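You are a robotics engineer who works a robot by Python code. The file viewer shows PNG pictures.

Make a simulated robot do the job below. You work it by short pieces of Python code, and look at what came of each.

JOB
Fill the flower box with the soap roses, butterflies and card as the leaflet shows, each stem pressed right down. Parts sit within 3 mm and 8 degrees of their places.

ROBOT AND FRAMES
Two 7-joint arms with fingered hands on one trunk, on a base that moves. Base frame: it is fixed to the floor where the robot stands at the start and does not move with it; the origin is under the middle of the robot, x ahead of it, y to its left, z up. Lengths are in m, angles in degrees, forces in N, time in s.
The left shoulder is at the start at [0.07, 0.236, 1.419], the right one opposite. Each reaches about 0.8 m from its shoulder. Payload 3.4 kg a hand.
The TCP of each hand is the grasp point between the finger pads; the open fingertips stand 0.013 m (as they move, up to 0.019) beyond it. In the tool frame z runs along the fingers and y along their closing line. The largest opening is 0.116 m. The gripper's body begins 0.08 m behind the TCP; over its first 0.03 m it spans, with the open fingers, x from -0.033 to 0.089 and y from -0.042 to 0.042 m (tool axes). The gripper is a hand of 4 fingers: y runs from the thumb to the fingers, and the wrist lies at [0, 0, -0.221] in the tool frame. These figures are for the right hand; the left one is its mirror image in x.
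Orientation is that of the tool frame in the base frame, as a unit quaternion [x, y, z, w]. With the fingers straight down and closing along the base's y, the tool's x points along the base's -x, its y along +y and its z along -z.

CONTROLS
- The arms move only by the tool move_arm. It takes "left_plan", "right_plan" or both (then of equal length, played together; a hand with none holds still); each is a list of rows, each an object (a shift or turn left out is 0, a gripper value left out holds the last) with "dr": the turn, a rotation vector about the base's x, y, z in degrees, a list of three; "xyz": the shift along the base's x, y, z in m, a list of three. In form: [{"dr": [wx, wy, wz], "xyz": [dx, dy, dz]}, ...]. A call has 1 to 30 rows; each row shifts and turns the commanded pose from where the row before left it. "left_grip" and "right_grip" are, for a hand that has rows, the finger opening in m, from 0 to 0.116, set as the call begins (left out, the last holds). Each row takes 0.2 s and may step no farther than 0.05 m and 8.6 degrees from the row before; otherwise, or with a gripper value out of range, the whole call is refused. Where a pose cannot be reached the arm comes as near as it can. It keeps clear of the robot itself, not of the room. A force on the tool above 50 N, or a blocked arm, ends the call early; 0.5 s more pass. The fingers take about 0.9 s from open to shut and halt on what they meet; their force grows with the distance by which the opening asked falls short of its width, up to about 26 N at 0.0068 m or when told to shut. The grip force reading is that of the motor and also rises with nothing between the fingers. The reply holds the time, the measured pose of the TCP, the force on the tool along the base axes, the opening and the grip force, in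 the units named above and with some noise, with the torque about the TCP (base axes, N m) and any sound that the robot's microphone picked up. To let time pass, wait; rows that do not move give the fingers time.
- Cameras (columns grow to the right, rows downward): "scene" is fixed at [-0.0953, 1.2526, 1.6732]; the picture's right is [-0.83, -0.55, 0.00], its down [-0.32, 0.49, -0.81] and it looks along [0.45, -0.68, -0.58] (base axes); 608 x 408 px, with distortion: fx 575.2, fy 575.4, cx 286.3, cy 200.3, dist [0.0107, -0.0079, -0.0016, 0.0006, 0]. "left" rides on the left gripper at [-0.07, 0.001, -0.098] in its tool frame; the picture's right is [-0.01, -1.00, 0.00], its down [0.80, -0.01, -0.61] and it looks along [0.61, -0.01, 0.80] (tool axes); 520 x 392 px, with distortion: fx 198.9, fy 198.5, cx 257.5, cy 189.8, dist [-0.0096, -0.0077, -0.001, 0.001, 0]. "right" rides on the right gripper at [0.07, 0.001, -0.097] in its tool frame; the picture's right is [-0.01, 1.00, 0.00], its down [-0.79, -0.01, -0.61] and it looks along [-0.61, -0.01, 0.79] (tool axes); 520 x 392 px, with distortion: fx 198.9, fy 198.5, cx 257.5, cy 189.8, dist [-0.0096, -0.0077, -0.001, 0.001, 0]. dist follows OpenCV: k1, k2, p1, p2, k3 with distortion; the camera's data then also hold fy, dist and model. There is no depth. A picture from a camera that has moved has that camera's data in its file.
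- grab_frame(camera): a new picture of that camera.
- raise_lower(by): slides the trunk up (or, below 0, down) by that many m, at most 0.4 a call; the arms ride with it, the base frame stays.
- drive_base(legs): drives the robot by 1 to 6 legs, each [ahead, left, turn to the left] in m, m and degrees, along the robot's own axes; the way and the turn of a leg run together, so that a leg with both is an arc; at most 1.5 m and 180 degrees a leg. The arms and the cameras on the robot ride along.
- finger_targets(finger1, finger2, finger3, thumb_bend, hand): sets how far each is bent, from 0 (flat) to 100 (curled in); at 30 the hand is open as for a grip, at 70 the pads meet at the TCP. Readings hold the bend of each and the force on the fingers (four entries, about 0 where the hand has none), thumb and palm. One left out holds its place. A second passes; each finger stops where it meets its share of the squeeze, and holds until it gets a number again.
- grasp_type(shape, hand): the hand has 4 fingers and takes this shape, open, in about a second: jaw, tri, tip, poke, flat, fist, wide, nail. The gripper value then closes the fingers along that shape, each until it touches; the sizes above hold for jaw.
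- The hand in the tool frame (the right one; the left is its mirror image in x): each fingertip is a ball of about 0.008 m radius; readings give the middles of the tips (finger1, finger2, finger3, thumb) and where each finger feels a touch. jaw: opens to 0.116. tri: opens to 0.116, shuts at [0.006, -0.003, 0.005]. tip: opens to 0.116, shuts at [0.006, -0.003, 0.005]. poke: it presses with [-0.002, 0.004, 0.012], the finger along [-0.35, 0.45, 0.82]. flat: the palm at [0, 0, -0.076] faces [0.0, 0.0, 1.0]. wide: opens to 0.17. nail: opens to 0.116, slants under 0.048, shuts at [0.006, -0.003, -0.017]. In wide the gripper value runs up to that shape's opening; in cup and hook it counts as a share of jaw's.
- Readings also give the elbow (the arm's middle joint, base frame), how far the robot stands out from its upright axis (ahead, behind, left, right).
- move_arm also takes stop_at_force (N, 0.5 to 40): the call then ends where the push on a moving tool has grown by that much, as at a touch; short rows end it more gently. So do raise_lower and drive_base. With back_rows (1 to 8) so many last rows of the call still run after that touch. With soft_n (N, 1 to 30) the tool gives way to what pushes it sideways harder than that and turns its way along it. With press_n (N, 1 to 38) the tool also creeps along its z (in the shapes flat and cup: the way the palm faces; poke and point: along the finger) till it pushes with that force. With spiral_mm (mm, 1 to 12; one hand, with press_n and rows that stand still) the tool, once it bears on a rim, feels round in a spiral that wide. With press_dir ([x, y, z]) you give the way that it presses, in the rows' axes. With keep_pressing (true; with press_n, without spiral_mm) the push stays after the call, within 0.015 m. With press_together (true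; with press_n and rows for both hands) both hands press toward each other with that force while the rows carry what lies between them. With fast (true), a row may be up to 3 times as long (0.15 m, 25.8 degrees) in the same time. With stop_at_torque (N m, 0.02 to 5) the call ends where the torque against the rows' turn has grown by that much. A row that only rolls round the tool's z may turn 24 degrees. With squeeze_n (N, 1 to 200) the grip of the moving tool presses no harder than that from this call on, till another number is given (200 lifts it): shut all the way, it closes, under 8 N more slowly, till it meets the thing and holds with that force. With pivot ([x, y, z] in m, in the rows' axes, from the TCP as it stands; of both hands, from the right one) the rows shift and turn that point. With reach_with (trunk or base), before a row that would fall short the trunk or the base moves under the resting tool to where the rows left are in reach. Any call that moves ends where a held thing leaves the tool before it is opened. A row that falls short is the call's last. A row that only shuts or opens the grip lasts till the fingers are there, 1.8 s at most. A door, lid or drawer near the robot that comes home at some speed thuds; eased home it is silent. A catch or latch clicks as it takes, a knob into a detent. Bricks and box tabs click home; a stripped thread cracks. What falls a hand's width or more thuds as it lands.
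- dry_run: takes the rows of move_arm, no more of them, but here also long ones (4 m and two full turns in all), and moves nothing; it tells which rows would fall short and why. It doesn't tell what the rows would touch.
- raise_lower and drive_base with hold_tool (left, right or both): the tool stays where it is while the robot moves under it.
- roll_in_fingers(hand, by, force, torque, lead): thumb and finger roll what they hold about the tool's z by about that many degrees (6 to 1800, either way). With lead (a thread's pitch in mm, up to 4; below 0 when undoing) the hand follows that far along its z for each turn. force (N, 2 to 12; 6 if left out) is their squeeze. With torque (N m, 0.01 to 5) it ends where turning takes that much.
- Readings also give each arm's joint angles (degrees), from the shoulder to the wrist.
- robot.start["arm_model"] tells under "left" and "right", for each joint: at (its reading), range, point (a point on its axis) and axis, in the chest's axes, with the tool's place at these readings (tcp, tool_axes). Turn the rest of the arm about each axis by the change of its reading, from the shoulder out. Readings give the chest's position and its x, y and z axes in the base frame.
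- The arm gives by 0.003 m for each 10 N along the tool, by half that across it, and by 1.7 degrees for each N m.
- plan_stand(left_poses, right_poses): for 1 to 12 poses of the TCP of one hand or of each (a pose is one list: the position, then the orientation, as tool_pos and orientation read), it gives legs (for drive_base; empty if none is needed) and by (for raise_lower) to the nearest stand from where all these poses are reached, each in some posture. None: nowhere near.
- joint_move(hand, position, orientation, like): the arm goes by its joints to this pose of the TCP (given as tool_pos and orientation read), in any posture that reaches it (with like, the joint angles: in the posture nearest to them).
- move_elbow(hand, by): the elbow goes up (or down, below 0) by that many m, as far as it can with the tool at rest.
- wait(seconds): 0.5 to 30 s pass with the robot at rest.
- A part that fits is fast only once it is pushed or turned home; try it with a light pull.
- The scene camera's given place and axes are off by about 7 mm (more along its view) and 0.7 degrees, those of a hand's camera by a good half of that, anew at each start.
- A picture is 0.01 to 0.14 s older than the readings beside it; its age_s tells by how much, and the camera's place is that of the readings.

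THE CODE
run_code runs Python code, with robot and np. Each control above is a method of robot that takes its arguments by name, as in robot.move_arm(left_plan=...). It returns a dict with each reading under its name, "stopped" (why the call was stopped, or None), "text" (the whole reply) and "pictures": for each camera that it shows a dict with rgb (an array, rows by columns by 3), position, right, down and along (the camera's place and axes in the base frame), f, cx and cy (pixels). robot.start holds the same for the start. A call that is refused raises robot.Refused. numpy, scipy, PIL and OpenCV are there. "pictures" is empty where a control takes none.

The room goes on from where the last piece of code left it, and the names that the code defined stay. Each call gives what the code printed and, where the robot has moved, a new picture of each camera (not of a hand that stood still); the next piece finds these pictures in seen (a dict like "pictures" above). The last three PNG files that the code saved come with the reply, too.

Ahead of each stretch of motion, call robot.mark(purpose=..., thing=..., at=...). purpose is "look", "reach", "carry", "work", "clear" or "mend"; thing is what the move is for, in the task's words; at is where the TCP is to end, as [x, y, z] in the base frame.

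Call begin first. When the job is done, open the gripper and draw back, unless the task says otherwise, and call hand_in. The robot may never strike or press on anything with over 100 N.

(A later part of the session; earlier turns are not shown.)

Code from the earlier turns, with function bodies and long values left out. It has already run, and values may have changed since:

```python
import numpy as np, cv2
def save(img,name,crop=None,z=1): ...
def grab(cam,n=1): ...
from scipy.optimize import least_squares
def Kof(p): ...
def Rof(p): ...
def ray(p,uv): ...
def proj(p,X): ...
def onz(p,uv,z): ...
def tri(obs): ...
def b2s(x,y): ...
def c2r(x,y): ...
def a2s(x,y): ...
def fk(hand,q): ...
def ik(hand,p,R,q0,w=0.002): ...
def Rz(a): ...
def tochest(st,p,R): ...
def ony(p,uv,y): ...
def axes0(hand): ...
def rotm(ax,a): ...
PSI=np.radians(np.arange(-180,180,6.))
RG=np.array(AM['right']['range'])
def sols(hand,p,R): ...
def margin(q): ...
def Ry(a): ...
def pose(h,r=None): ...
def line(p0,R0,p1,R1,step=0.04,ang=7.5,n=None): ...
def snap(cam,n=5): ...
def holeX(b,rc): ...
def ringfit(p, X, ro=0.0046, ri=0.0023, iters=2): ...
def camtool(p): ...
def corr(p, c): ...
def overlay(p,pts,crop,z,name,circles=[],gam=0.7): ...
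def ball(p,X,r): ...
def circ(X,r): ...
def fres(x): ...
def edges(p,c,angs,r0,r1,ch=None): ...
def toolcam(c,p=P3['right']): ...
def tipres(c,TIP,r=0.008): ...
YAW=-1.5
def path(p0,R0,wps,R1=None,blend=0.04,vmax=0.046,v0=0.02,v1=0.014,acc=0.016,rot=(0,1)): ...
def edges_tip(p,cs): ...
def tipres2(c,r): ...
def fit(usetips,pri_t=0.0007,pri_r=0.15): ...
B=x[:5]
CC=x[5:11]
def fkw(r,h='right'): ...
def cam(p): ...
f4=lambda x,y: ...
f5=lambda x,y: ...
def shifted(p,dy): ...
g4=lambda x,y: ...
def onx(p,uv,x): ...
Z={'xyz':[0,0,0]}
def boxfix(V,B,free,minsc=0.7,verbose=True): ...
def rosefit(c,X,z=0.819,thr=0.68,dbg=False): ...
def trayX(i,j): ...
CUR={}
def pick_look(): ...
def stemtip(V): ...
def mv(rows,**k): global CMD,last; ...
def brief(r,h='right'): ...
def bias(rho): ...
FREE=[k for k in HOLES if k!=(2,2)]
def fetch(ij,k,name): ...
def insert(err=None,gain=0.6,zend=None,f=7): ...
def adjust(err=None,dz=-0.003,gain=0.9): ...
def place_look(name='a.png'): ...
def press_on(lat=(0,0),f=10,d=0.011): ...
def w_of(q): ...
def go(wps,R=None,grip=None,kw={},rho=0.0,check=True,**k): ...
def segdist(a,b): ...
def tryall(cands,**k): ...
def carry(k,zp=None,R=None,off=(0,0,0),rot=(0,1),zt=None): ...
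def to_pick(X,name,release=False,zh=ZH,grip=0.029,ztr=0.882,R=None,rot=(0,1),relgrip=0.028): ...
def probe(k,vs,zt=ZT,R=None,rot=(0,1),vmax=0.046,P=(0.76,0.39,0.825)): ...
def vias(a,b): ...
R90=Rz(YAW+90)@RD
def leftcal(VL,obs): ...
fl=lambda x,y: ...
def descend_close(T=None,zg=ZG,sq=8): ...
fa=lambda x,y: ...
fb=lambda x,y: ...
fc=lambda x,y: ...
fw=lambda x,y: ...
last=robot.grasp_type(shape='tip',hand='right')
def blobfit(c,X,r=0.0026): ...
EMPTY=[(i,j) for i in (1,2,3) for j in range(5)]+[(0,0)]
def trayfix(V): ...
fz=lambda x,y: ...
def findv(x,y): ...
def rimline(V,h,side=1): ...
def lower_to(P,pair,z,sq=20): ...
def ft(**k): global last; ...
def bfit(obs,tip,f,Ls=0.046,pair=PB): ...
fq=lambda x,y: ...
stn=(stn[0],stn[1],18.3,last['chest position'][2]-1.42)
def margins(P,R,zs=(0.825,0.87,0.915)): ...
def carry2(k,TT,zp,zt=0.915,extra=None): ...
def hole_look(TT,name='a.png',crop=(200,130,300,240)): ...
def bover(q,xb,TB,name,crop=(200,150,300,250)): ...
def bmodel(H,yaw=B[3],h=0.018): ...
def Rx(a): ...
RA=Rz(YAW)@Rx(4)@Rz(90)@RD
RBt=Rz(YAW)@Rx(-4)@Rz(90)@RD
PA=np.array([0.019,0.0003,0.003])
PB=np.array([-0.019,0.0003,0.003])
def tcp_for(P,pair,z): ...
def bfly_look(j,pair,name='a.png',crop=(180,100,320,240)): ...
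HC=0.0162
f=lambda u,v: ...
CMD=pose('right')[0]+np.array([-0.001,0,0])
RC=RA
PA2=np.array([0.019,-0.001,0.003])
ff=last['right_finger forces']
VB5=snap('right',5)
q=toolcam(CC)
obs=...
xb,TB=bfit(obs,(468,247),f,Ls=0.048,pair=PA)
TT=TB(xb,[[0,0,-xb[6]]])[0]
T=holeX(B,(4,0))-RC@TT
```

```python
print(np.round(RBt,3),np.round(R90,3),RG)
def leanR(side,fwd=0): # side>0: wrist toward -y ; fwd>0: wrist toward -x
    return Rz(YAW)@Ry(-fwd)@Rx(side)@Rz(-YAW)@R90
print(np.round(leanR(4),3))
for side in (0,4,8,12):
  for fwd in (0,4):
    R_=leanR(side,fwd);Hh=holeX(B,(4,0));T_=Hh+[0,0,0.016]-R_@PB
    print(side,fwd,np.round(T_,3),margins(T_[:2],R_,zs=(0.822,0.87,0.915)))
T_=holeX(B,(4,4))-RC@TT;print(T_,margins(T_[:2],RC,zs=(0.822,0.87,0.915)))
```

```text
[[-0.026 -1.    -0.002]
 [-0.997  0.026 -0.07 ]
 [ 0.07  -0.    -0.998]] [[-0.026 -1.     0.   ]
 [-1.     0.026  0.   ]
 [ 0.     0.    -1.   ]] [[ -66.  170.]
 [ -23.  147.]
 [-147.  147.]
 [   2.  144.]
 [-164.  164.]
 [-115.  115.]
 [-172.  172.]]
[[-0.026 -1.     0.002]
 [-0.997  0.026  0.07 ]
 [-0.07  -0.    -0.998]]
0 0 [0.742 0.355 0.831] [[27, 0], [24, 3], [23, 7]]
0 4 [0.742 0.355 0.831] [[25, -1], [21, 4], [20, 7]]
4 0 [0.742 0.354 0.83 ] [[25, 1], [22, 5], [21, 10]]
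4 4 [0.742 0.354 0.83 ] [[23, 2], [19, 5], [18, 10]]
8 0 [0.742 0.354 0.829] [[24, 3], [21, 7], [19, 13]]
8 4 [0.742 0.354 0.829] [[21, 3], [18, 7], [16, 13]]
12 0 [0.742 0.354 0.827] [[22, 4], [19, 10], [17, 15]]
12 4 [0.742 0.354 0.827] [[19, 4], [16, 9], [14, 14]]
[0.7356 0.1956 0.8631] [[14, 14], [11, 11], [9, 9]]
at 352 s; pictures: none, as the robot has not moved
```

```python
T40=holeX(B,(4,0))-RC@TT;T44=holeX(B,(4,4))-RC@TT;T02=holeX(B,(0,2))
for dz in (0.05,0.07,0.09):
    print('dz',dz)
    print(' (4,0)',margins(T40[:2],RA,zs=np.array([0.825,0.873,0.915])-dz))
    print(' (4,4)',margins(T44[:2],RA,zs=np.array([0.825,0.873,0.915])-dz))
    print(' (0,2)c',margins(T02[:2],R90,zs=np.array([0.85,0.90,0.93])-dz), 'A',margins(T02[:2]+[0,0.019],R90,zs=np.array([0.85,0.90,0.93])-dz))
    print(' tray4',margins(tcp_for(trayX(0,4),PA,0.81)[:2],RA,zs=np.array([0.81,0.87,0.915])-dz))
    print(' card',margins(trayX(-1,0)[:2],R90,zs=np.array([0.835,0.89,0.93])-dz))
    print(' via',margins((0.76,-0.03),RA,zs=np.array([0.89,0.915])-dz),margins((0.75,0.17),RA,zs=np.array([0.89,0.915])-dz))
L=snap('left',2);save(L['rgb'],'a.png',z=2)
```

```text
dz 0.05
 (4,0) [[35, -9], [30, -4], [27, 0]]
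 (4,4) [[19, 16], [14, 14], [11, 11]]
 (0,2)c [[43, -7], [40, -1], [37, 1]] A [[43, -8], [40, -4], [37, 0]]
 tray4 [[29, 47], [20, 37], [14, 31]]
 card [[23, 38], [17, 32], [12, 29]]
 via [[20, 35], [18, 34]] [[16, 16], [14, 14]]
dz 0.07
 (4,0) [[37, -11], [32, -5], [28, -2]]
 (4,4) [[22, 11], [16, 16], [12, 12]]
 (0,2)c [[44, -9], [42, -4], [39, -1]] A [[43, -11], [42, -5], [39, -3]]
 tray4 [[32, 51], [23, 40], [17, 34]]
 card [[25, 41], [19, 34], [15, 30]]
 via [[22, 36], [20, 35]] [[17, 17], [15, 15]]
dz 0.09
 (4,0) [[40, -12], [34, -8], [30, -4]]
 (4,4) [[24, 6], [18, 18], [14, 14]]
 (0,2)c [[45, -12], [43, -5], [41, -2]] A [[45, -13], [43, -8], [41, -4]]
 tray4 [[35, 48], [26, 43], [20, 36]]
 card [[28, 43], [21, 36], [17, 32]]
 via [[24, 38], [21, 36]] [[19, 19], [17, 17]]
at 352 s; pictures: a.png
```

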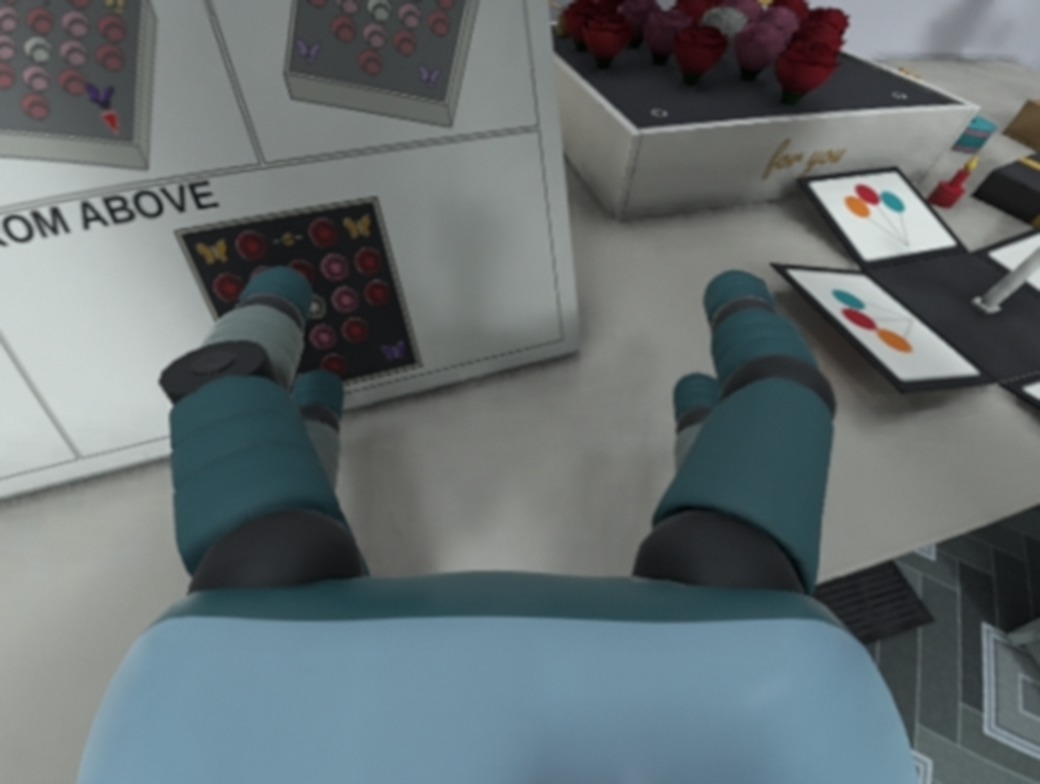

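```python
print(stn)
last=robot.raise_lower(by=0.07);CMD=CMD+[0,0,0.07];brief(last)
print(last['chest position'] if 'chest position' in last else '')
k=(4,0);CUR['k']=k;H=holeX(B,k);T=H-RC@TT
c=[([[v[0],v[1],0.925] for v in vs]+[[T[0],T[1],0.915],[T[0],T[1],0.875]],[(0.15,0.15)]*len(vs)+[(0.06,0.026)]) for vs in vias(pose('right')[0],T)]
r=tryall(c,R=RC,v0=0.014,acc=0.012,v1=0.008);print('   q',np.round(r['right_joint angles']))
print(robot.dry_run(right_plan=[{'xyz':[0,0,-0.005]}]*11)['text'][:150].split('\n')[0])
hole_look(TT,'a.png',crop=(200,80,310,200))
```

```text
(0.315908, 0.37398, 18.3, -0.26259999999999994)
t 353.6 p [ 0.6758 -0.2126  0.9375] E [1.  1.7 0.9] rot [ 3.2 -3.  88.4] F [-0.1, 0.1, 0.6] gap 0.0073 ff [8.6, 0.0, 0.0, 0.0, 8.4, 0.1] []
[0.3227, 0.3748, 1.2277]
t 358.5 p [0.7401 0.3933 0.8722] E [ 0.5 -0.2  2.3] rot [ 3.  -3.3 88.8] F [-0.3, 0.2, -1.1] gap 0.0073 ff [8.4, 0.0, 0.0, 0.0, 8.2, 0.0] []
   q [  53.   42.  -74.  113. -118.   87.   86.]
every row is in reach
   (4, 0) [ 1.1 -0.2] 0.84
tip-hole [-1.4  2.   9.1]
at 359 s; pictures: scene, right, left, a.png
```

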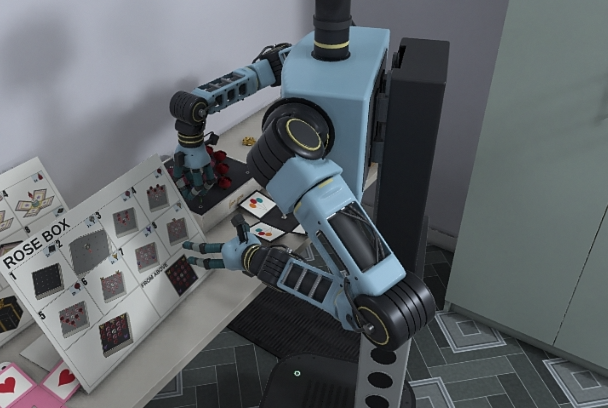

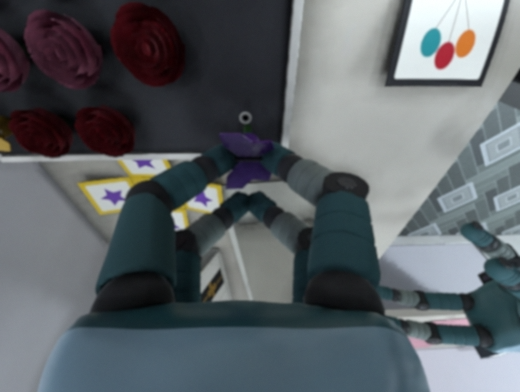

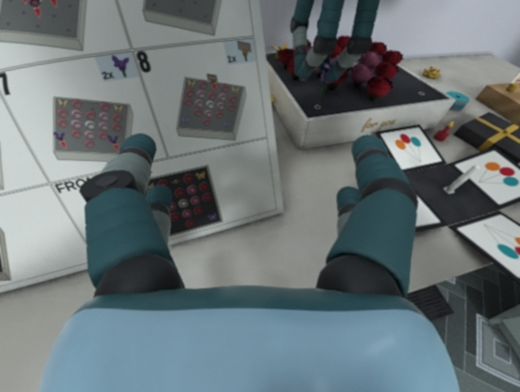

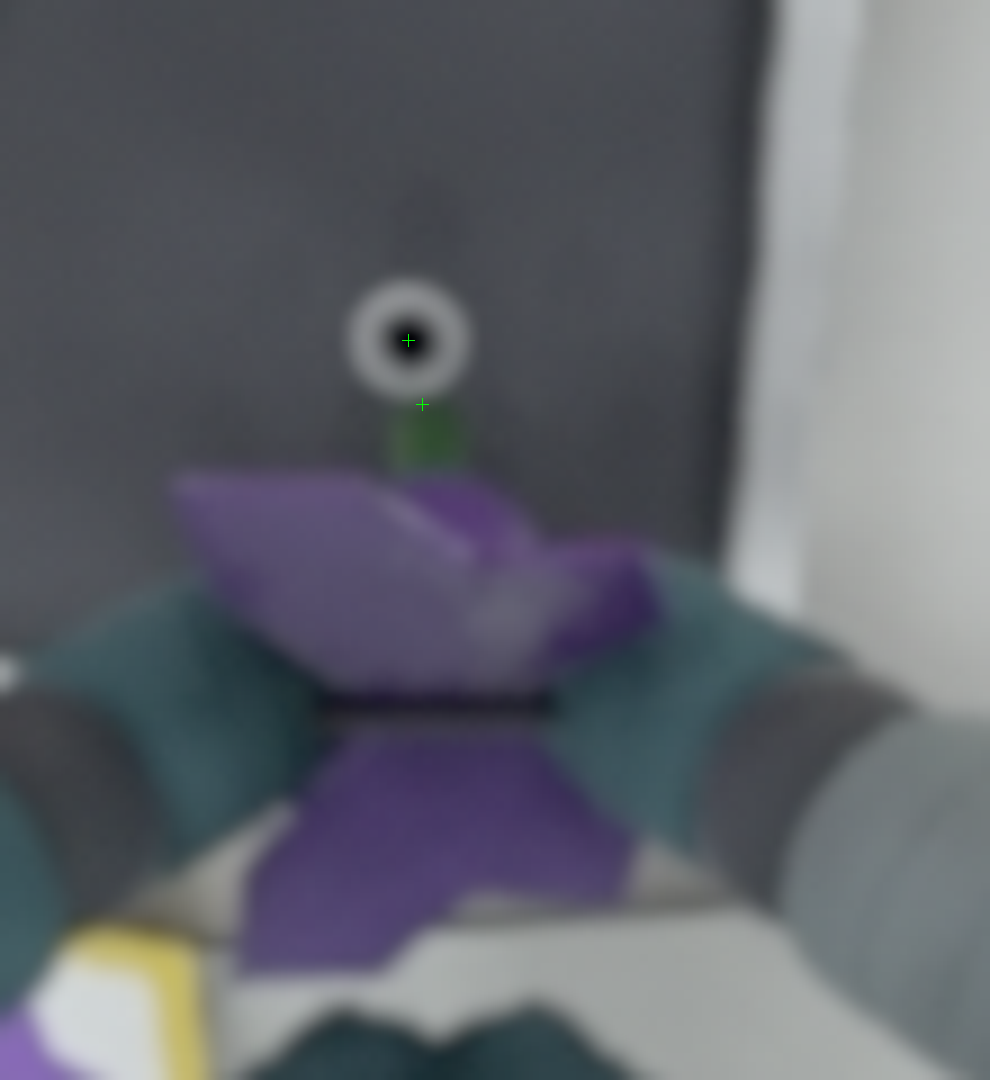

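```python
stn=(stn[0],stn[1],stn[2],stn[3]+0.07)
e=CUR['err']
mv([{'xyz':[-e[0]*0.7,-e[1]*0.7,-0.003]},{'xyz':[-e[0]*0.3,-e[1]*0.3,-0.0035]}],stop_at_force=3)
hole_look(TT,'a.png',crop=(200,80,310,200))
L=snap('left',3);save(L['rgb'],'b.png',crop=(280,50,370,130),z=10)
```

```text
t 359.4 p [0.7415 0.3907 0.867 ] E [0.5 0.3 1. ] rot [ 3.  -3.3 88.8] F [0.4, 0.2, 0.0] gap 0.0073 ff [8.5, 0.1, 0.0, 0.1, 8.3, 0.0] []
tip-hole [ 1.1 -0.8  3.9]
at 359 s; pictures: scene, right, a.png, b.png
```

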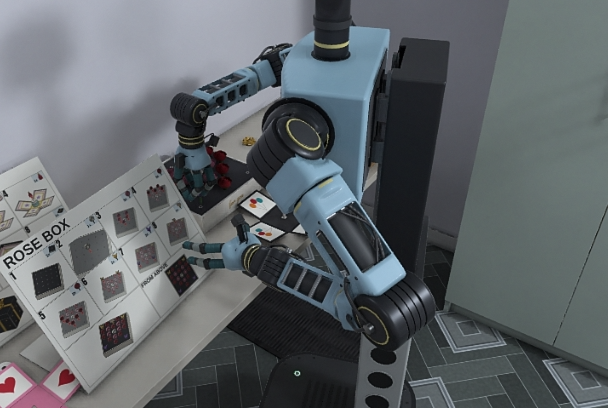

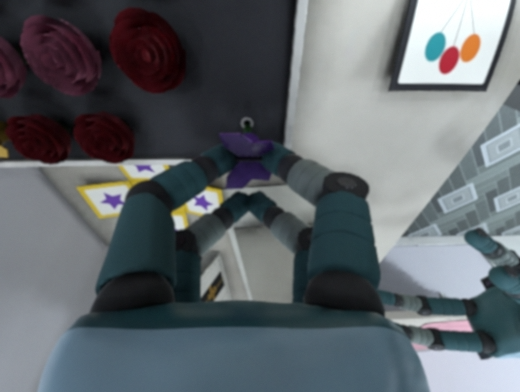

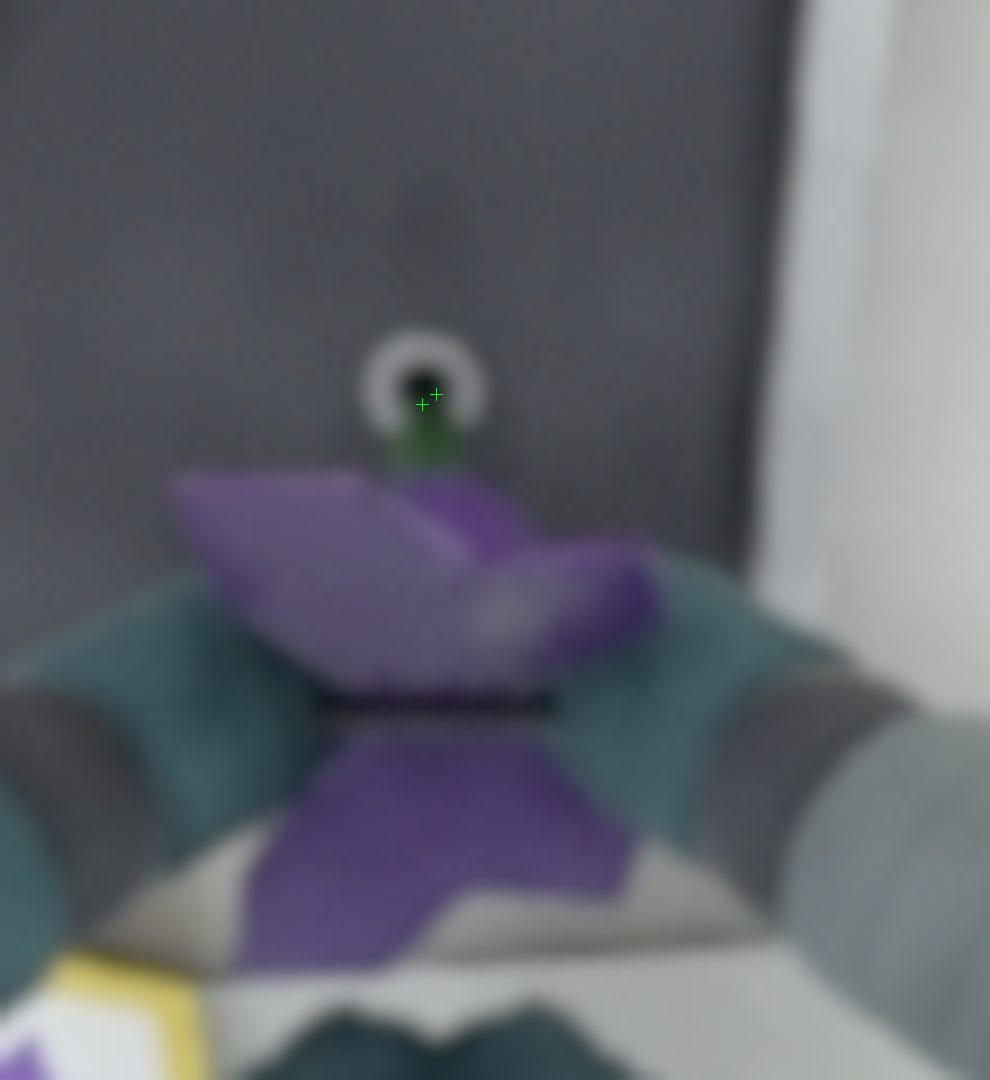

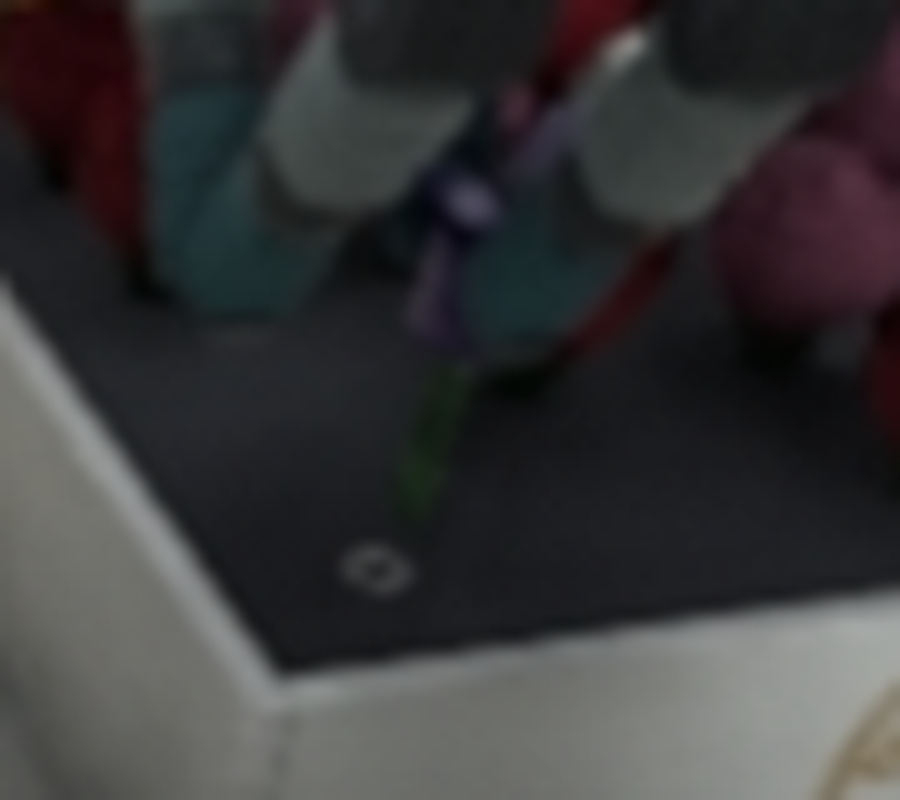

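```python
def reloff(views,H):
    # views: (camera, hole px, tip px); tip - hole by least squares
    def res(d): return np.concatenate([(proj(c_,H+d)[0]-proj(c_,H)[0]-(np.array(t)-np.array(h)))*w for c_,h,t,w in views])
    s=least_squares(res,[0,0,0.003],x_scale=0.001);print('tip-hole',np.round(s.x*1000,1),'res',np.round(s.fun,2));return s.x
g=lambda u,v,x0,y0,z:np.array([(u+.5)/z+x0-.5,(v+.5)/z+y0-.5])
cR_=cam(CUR['Vh']);print(proj(L,H),g(376,568,280,50,10),proj(L,H+[0,0,0.03]))
d=reloff([(cR_,g(423,388,200,80,9),g(424,406,200,80,9),1),(L,g(376,568,280,50,10),g(409,524,280,50,10),1)],H)
```

```text
[[320.0888 108.4053]] [317.15 106.35] [[325.4844  88.9422]]
tip-hole [-0.6 -2.   7.9] res [ 0.23 -0.25 -0.58 -0.41]
at 359 s; pictures: none, as the robot has not moved
```

```python
H=holeX(B,(4,0))+[0.0011,-0.0002,0]
p,R=pose('right');body=p+R@xb[:3];print((body-H)*1000)
mv([{'xyz':[0.0004,0.0016,-0.002]},{'xyz':[0,0,-0.003]},{'xyz':[0,0,-0.003]},{'xyz':[0,0,-0.003]},{'xyz':[0.0003,0,-0.003]},{'xyz':[0.0006,0,-0.003]},{'xyz':[0.0006,0,-0.003]},{'xyz':[0.0006,0,-0.003]},{'xyz':[0.0004,0,-0.003]}],stop_at_force=5)
p,R=pose('right');body=p+R@xb[:3];print((body-H)*1000)
V=snap('right',4);c=cam(V)
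overlay(c,[],(190,80,320,210),7,'a.png',bmodel(H,B[3],body[2]-H[2]),gam=0.6)
L=snap('left',3);save(L['rgb'],'b.png',crop=(280,50,370,130),z=10)
```

```text
[-2.8962 -1.732  53.7914]
t 361.6 p [0.7434 0.3914 0.8421] E [ 1.5  1.2 -0.1] rot [ 3.2 -3.2 88.8] F [-0.5, 1.4, 1.0] gap 0.0073 ff [9.1, 0.1, 0.0, 0.0, 8.3, 0.0] []
[-0.9965 -1.0321 28.8945]
at 362 s; pictures: scene, right, a.png, b.png
```

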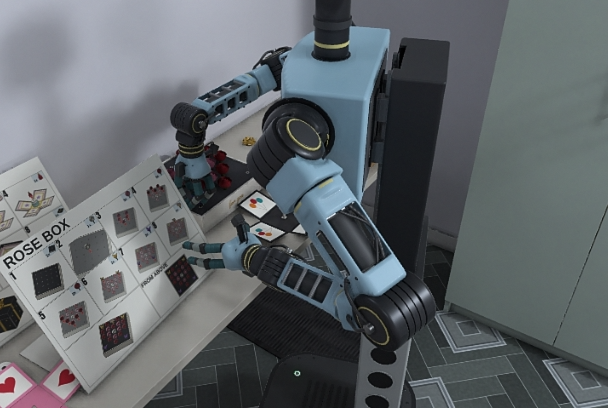

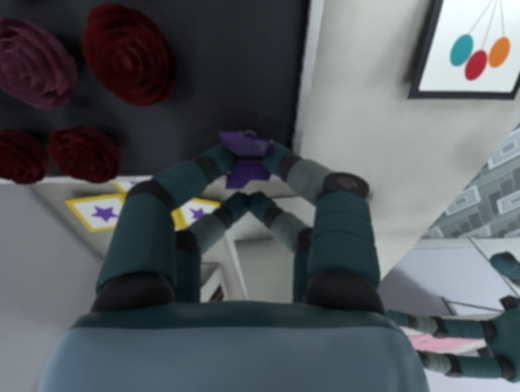

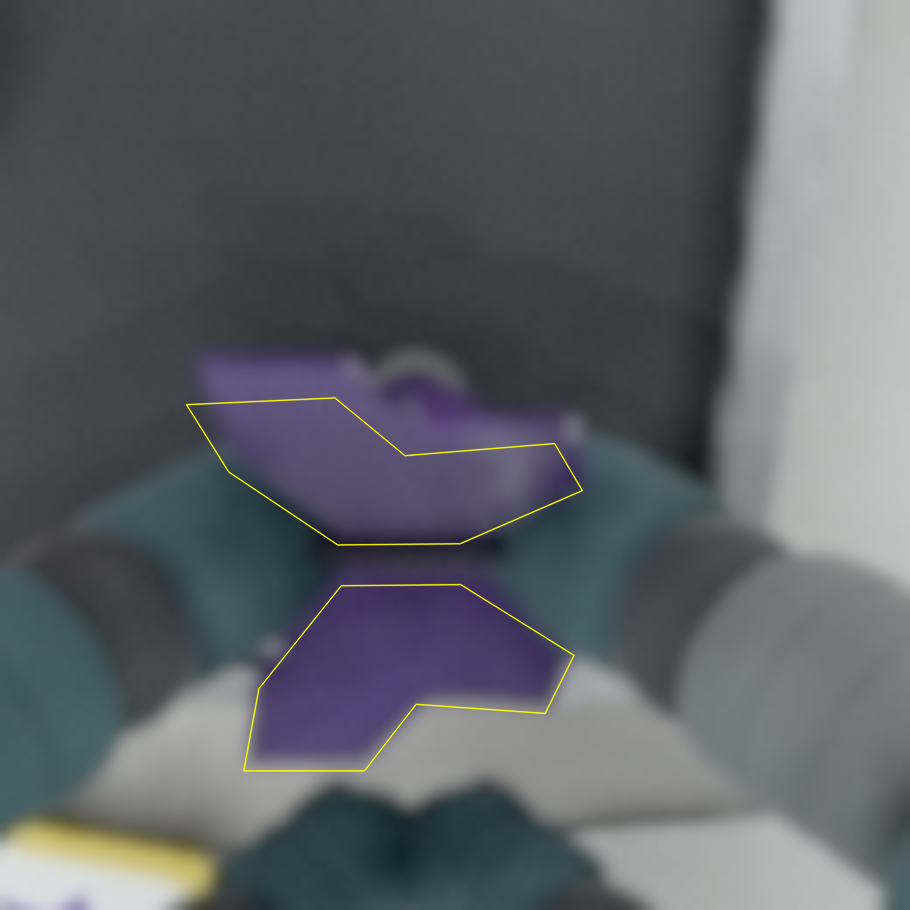

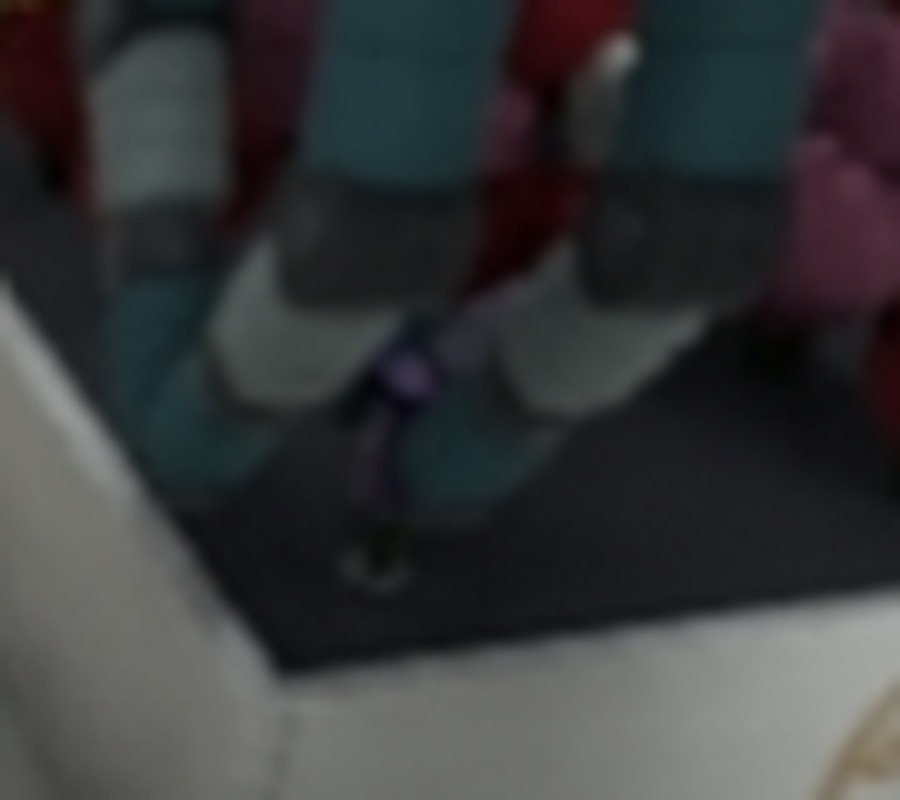

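```python
robot.mark(purpose='work',thing='purple butterfly',at=[0.743,0.393,0.831])
r=mv([{'xyz':[0,0.001,-0.002]},{'xyz':[0,0,-0.001]}],right_grip=0,squeeze_n=18)
r=mv([{'xyz':[0,0,-0.003]}]*5,stop_at_force=15)
print(r['stopped'],[l for l in r['text'].split('\n') if 'heard' in l], r['right_fingertips'])
V=snap('right',4);c=cam(V)
overlay(c,[],(190,80,320,210),7,'a.png',bmodel(H,B[3],0.0206),gam=0.6)
```

```text
t 362.3 p [0.7431 0.393  0.8386] E [1.8 0.6 0.4] rot [ 3.2 -3.2 88.8] F [-2.1, 0.4, 0.5] gap 0.0075 ff [16.4, 0.0, 0.0, 0.0, 15.3, 0.0] []
t 364.2 p [0.7429 0.3934 0.83  ] E [2.  0.2 0. ] rot [ 2.7 -3.2 88.8] F [-0.3, 2.3, 3.5] gap 0.0081 ff [18.5, 0.1, 0.0, 0.0, 18.6, 0.1] ['heard: snap', 'stopped in row 5 (right hand): the force on the tool changed']
stopped in row 5 (right hand): the force on the tool changed by as much as was asked; the commanded pose now lies on the row's line, as far along as the tool got ['heard: snap'] [[0.0189, 0.0127, 0.0037], [-0.019, 0.0038, 0.0039], [-0.0189, -0.0057, 0.0038], [0.0185, -0.0118, 0.0038]]
at 364 s; pictures: scene, right, a.png
```

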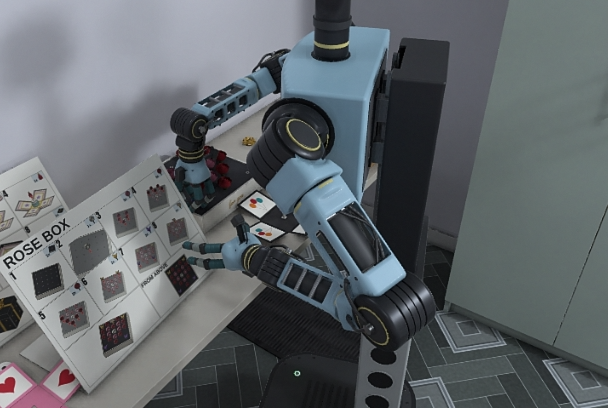

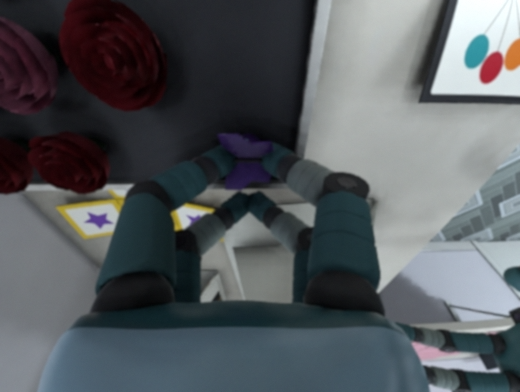

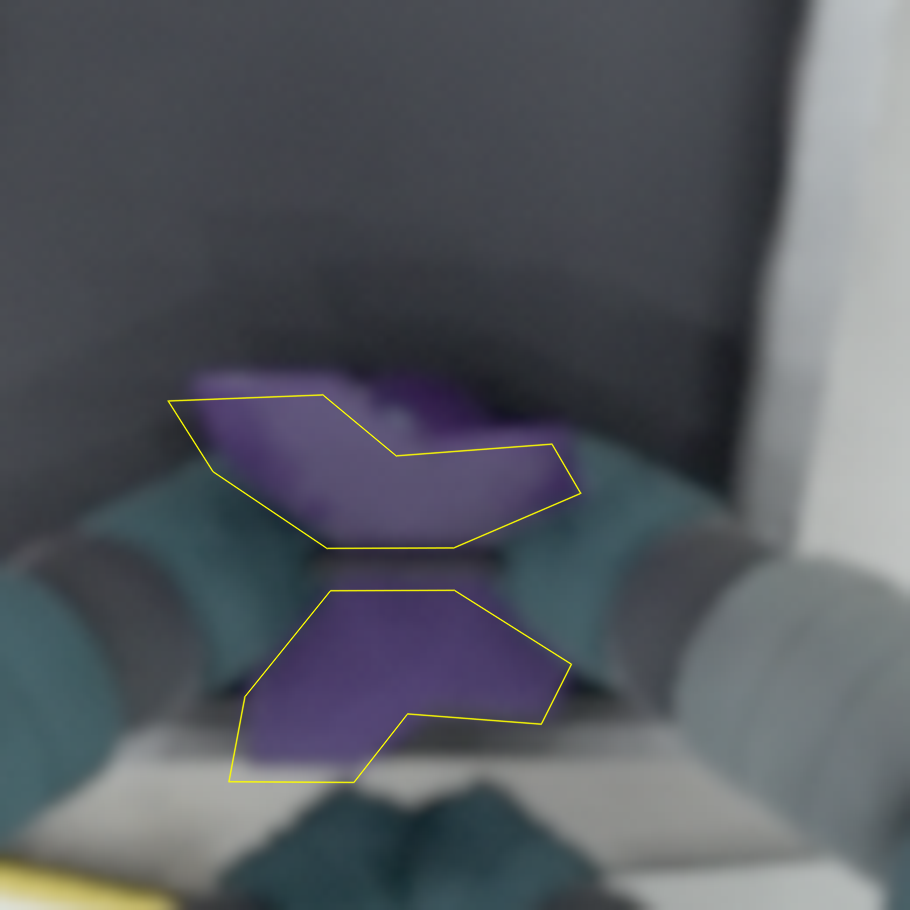

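```python
FREE.remove((4,0))
p0=pose('right')[0]
robot.mark(purpose='clear',thing='purple butterfly',at=[p0[0],p0[1],0.89])
mv([{'xyz':[0,0,0.0005]}],right_grip=0.033)
V=snap('right',3);c=cam(V)
overlay(c,[],(190,80,320,210),7,'b.png',bmodel(H,B[3],0.0206),gam=0.6)
if last['right_finger_gap']>0.028 and max(last['right_finger forces'])<1:
    P=trayX(0,4);X=tcp_for(P,PA2,0.833)
    to_pick(X,'purple butterfly',R=RC,zh=X[2],ztr=0.89,grip=None)
    P=bfly_look(4,PA2)
```

```text
t 366.4 p [0.7433 0.3933 0.8288] E [1.6 0.3 1.7] rot [ 2.8 -3.2 88.8] F [0.2, -0.4, 0.1] gap 0.0336 ff [0.1, 0.0, 0.0, 0.0, 0.0, 0.1] []
t 371.5 p [ 0.675 -0.265  0.833] E [2.  2.5 3.8] rot [ 3.2 -3.4 88.3] F [-0.2, -0.3, -0.1] gap 0.0329 ff [0.0, 0.0, 0.0, 0.1, 0.0, 0.0] []
   q [  56.  103. -114.   60.  -42.   52.  -45.]
tray holes 9 off [-0.3 -0.  -2.1] rms px 0.15
pair - post [-1.8 -0.6] height over tray 0.0367
at 371 s; pictures: scene, right, b.png, a.png
```

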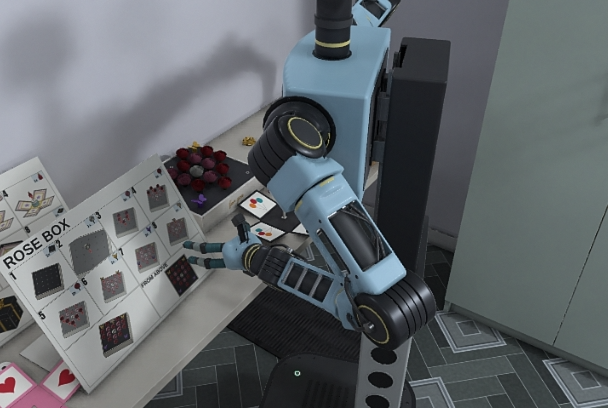

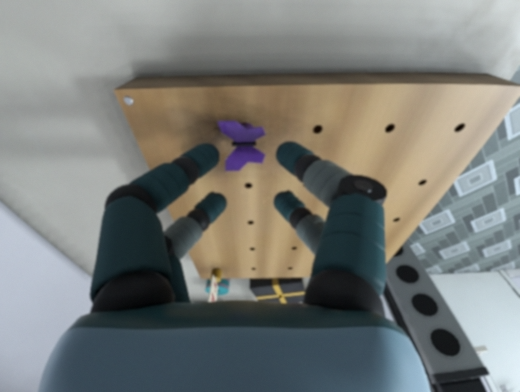

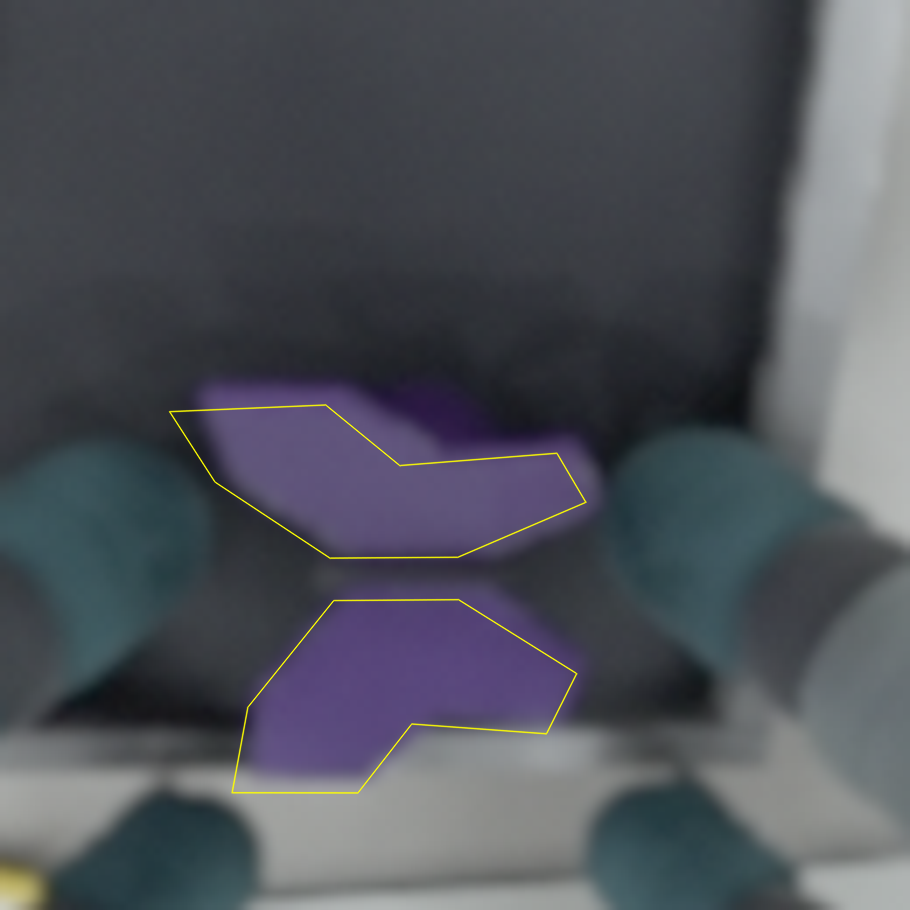

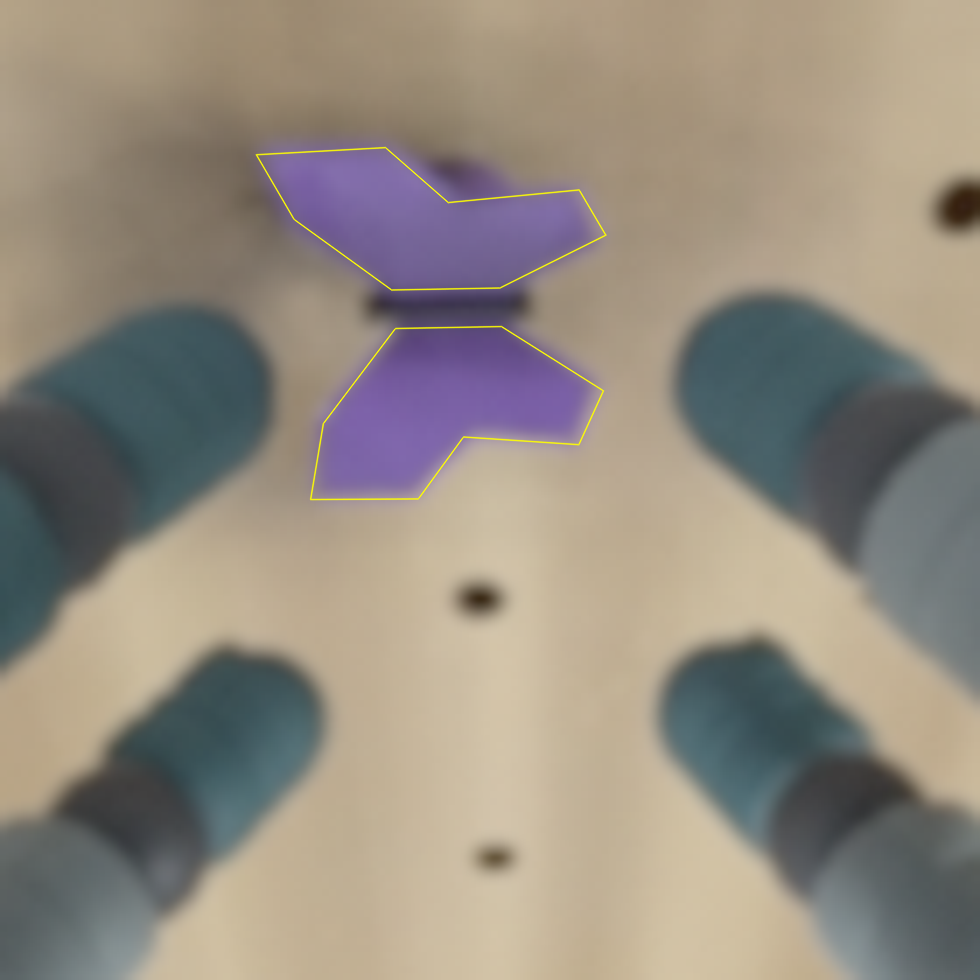

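```python
PA3=np.array([0.019,0.0,0.003])
lower_to(P,PA3,CUR['zs']+HC,sq=10)
P=bfly_look(4,PA3)
```

```text
t 373.0 p [ 0.6783 -0.2636  0.8129] E [0.9 1.4 2. ] rot [ 3.2 -3.4 88.3] F [0.3, -0.1, -0.9] gap 0.0329 ff [0.0, 0.1, 0.0, 0.0, 0.0, 0.1] []
tray holes 7 off [ 0.3 -1.6 -1.4] rms px 0.15
pair - post [-0.1  2.4] height over tray 0.0158
at 373 s; pictures: scene, right, a.png
```

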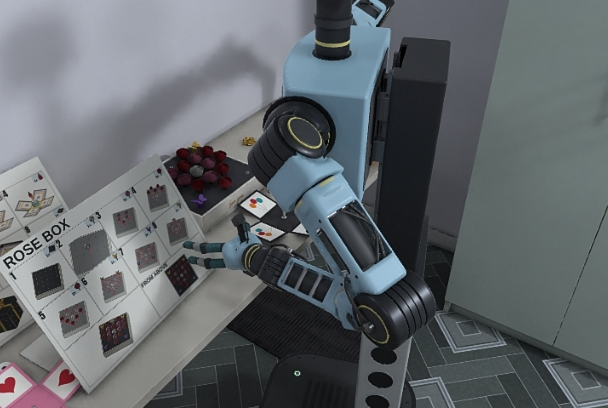

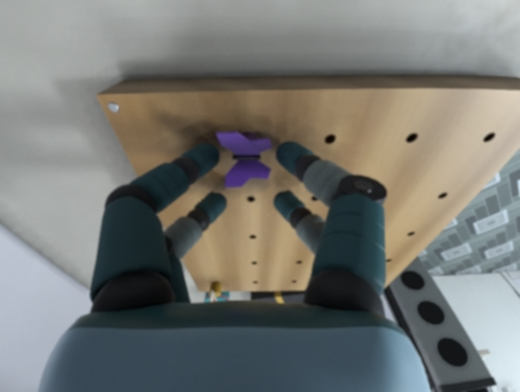

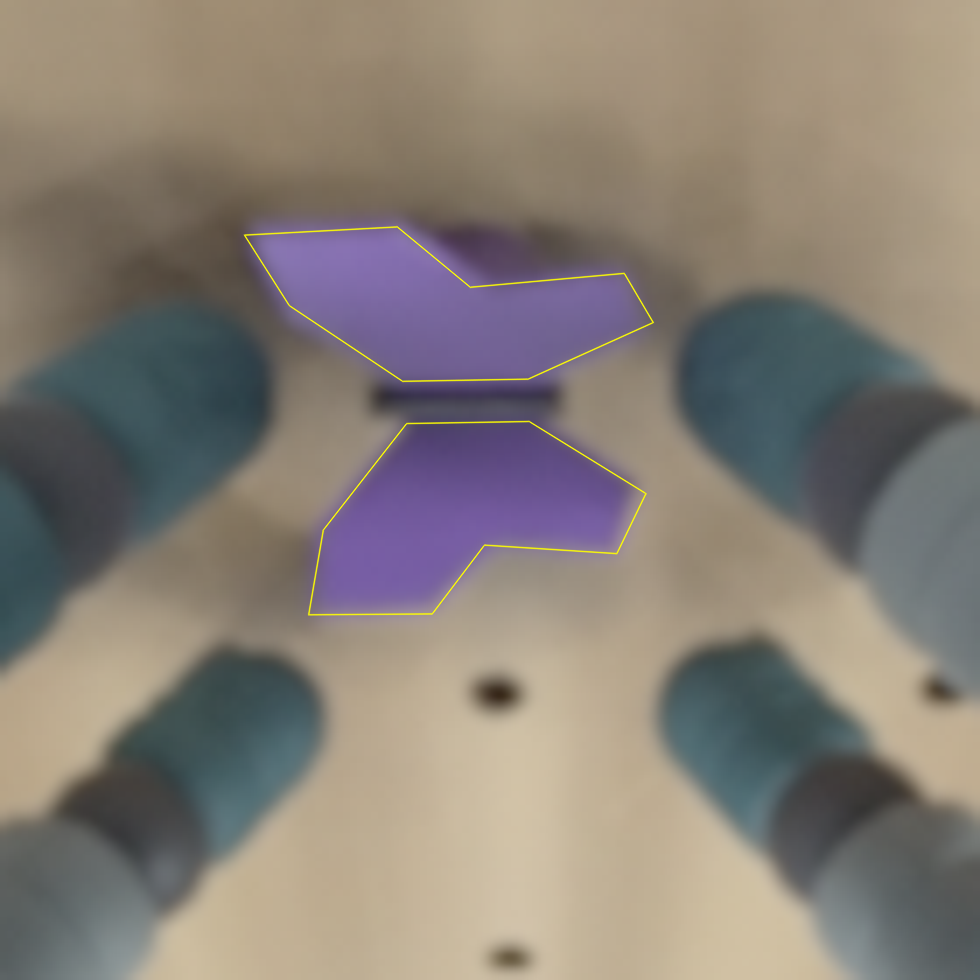

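```python
mv([{'xyz':[0.0003,-0.002,0]},Z,Z,Z,Z,Z],right_grip=0,squeeze_n=10)
print(last['right_fingertips'],last['right_touch'])
P=bfly_look(4,PA3,name='c.png')
ff=last['right_finger forces']
if min(ff[0],ff[4])>5:
    T=holeX(B,(4,4))
    robot.mark(purpose='carry',thing='purple butterfly',at=[T[0],T[1]+0.019,0.83])
    mv([{'xyz':[0,0,d]} for d in (0.005,0.008,0.010,0.012,0.012,0.008)])
    EMPTY.append((0,4))
VB6=snap('right',5);q=toolcam(CC);q['avg']=VB6['avg'];bover(q,xb,TB,'a.png',crop=(200,100,300,200))
```

```text
t 374.7 p [ 0.6772 -0.2648  0.8145] E [2.3 0.6 0.4] rot [ 3.2 -3.4 88.3] F [0.8, -0.1, 0.0] gap 0.0092 ff [3.7, 0.0, 0.0, 0.0, 3.6, 0.0] []
[[0.0186, 0.0139, 0.0037], [-0.0196, 0.0067, 0.0041], [-0.0189, -0.0062, 0.0039], [0.0178, -0.0137, 0.0037]] [[0.0193, 0.0068, 0.0039], None, None, [0.0189, -0.0082, 0.0048]]
tray holes 9 off [-0.8 -1.1  0.5] rms px 0.08
pair - post [-0.1  0.7] height over tray 0.0155
at 375 s; pictures: scene, right, c.png, a.png
```

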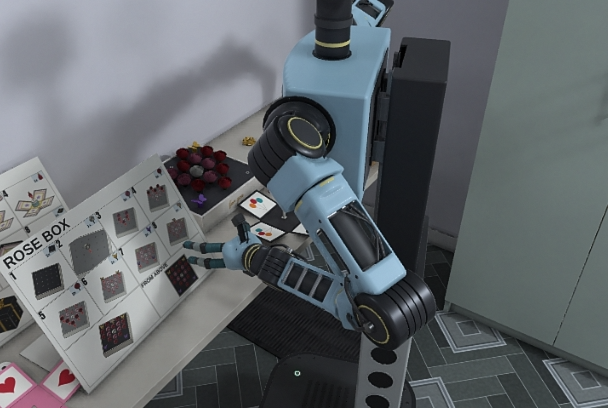

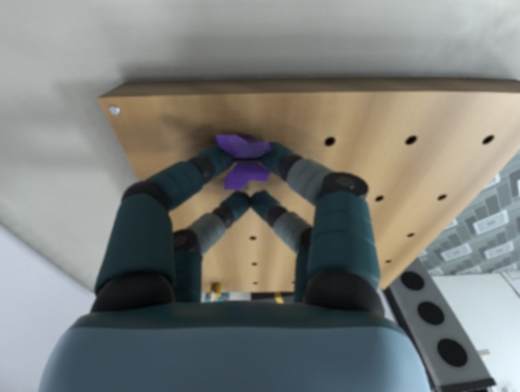

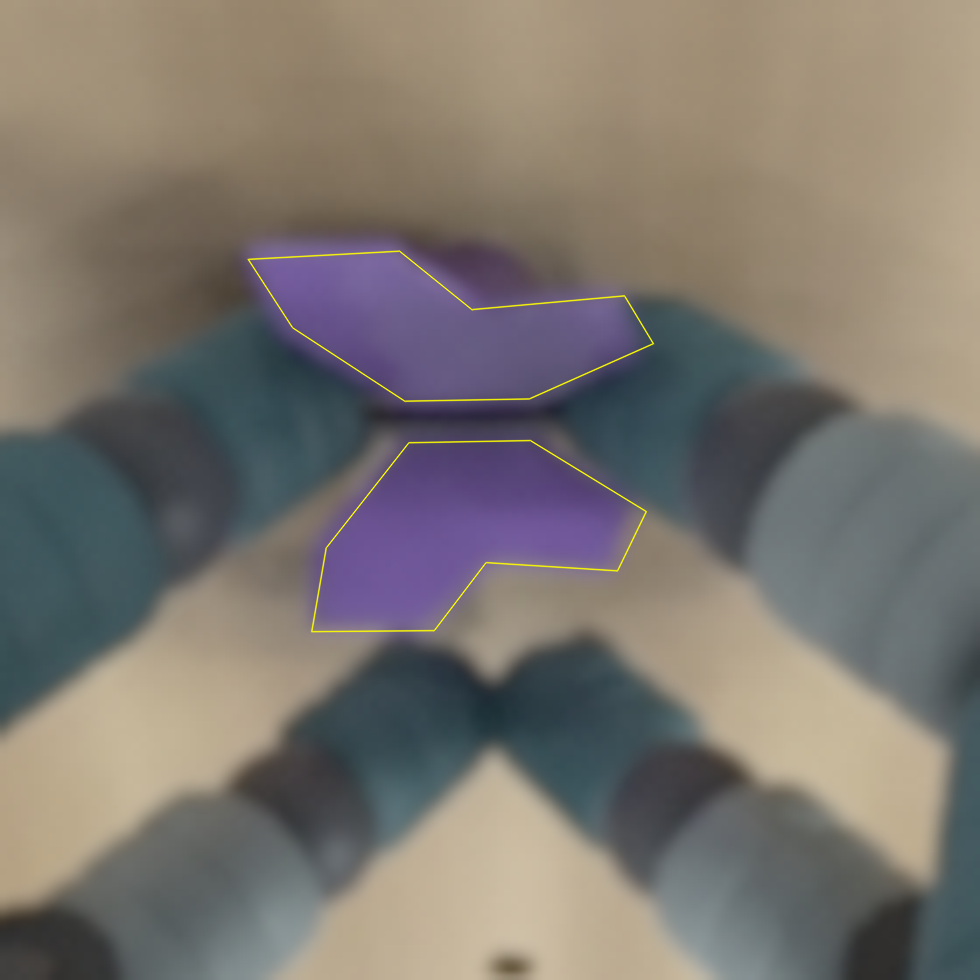

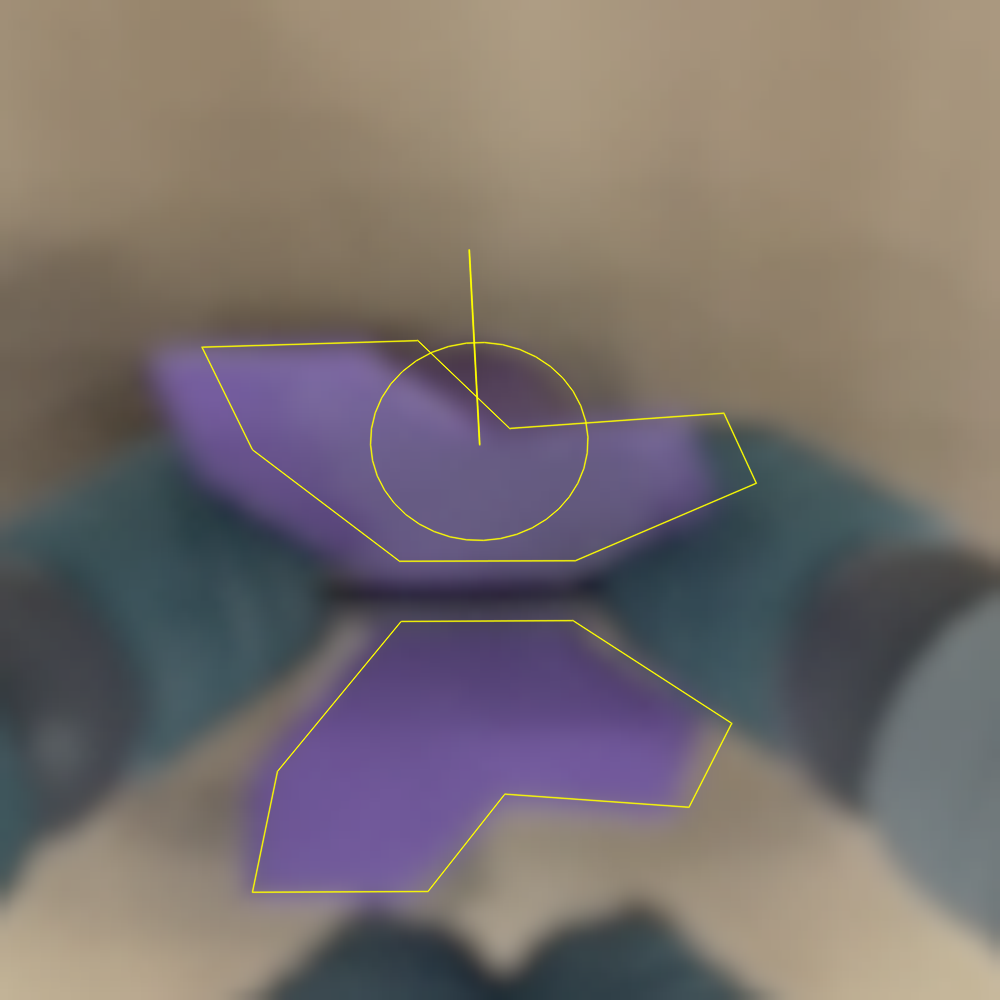

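```python
T=holeX(B,(4,4))
robot.mark(purpose='carry',thing='purple butterfly',at=[T[0],T[1]+0.019,0.83])
mv([Z]+[{'xyz':[0,0,d]} for d in (0.004,0.008,0.010,0.012,0.012,0.009)])
EMPTY.append((0,4))
VB6=snap('right',5);q=toolcam(CC);q['avg']=VB6['avg'];overlay(q,[],(200,100,300,200),10,'a.png',gam=0.6)
```

```text
t 376.6 p [ 0.6777 -0.2642  0.8696] E [ 1.8 -0.   0.3] rot [ 3.  -3.3 88.3] F [-0.4, 0.2, 0.4] gap 0.0086 ff [8.9, 0.0, 0.1, 0.0, 9.0, 0.0] []
at 377 s; pictures: scene, right, a.png
```

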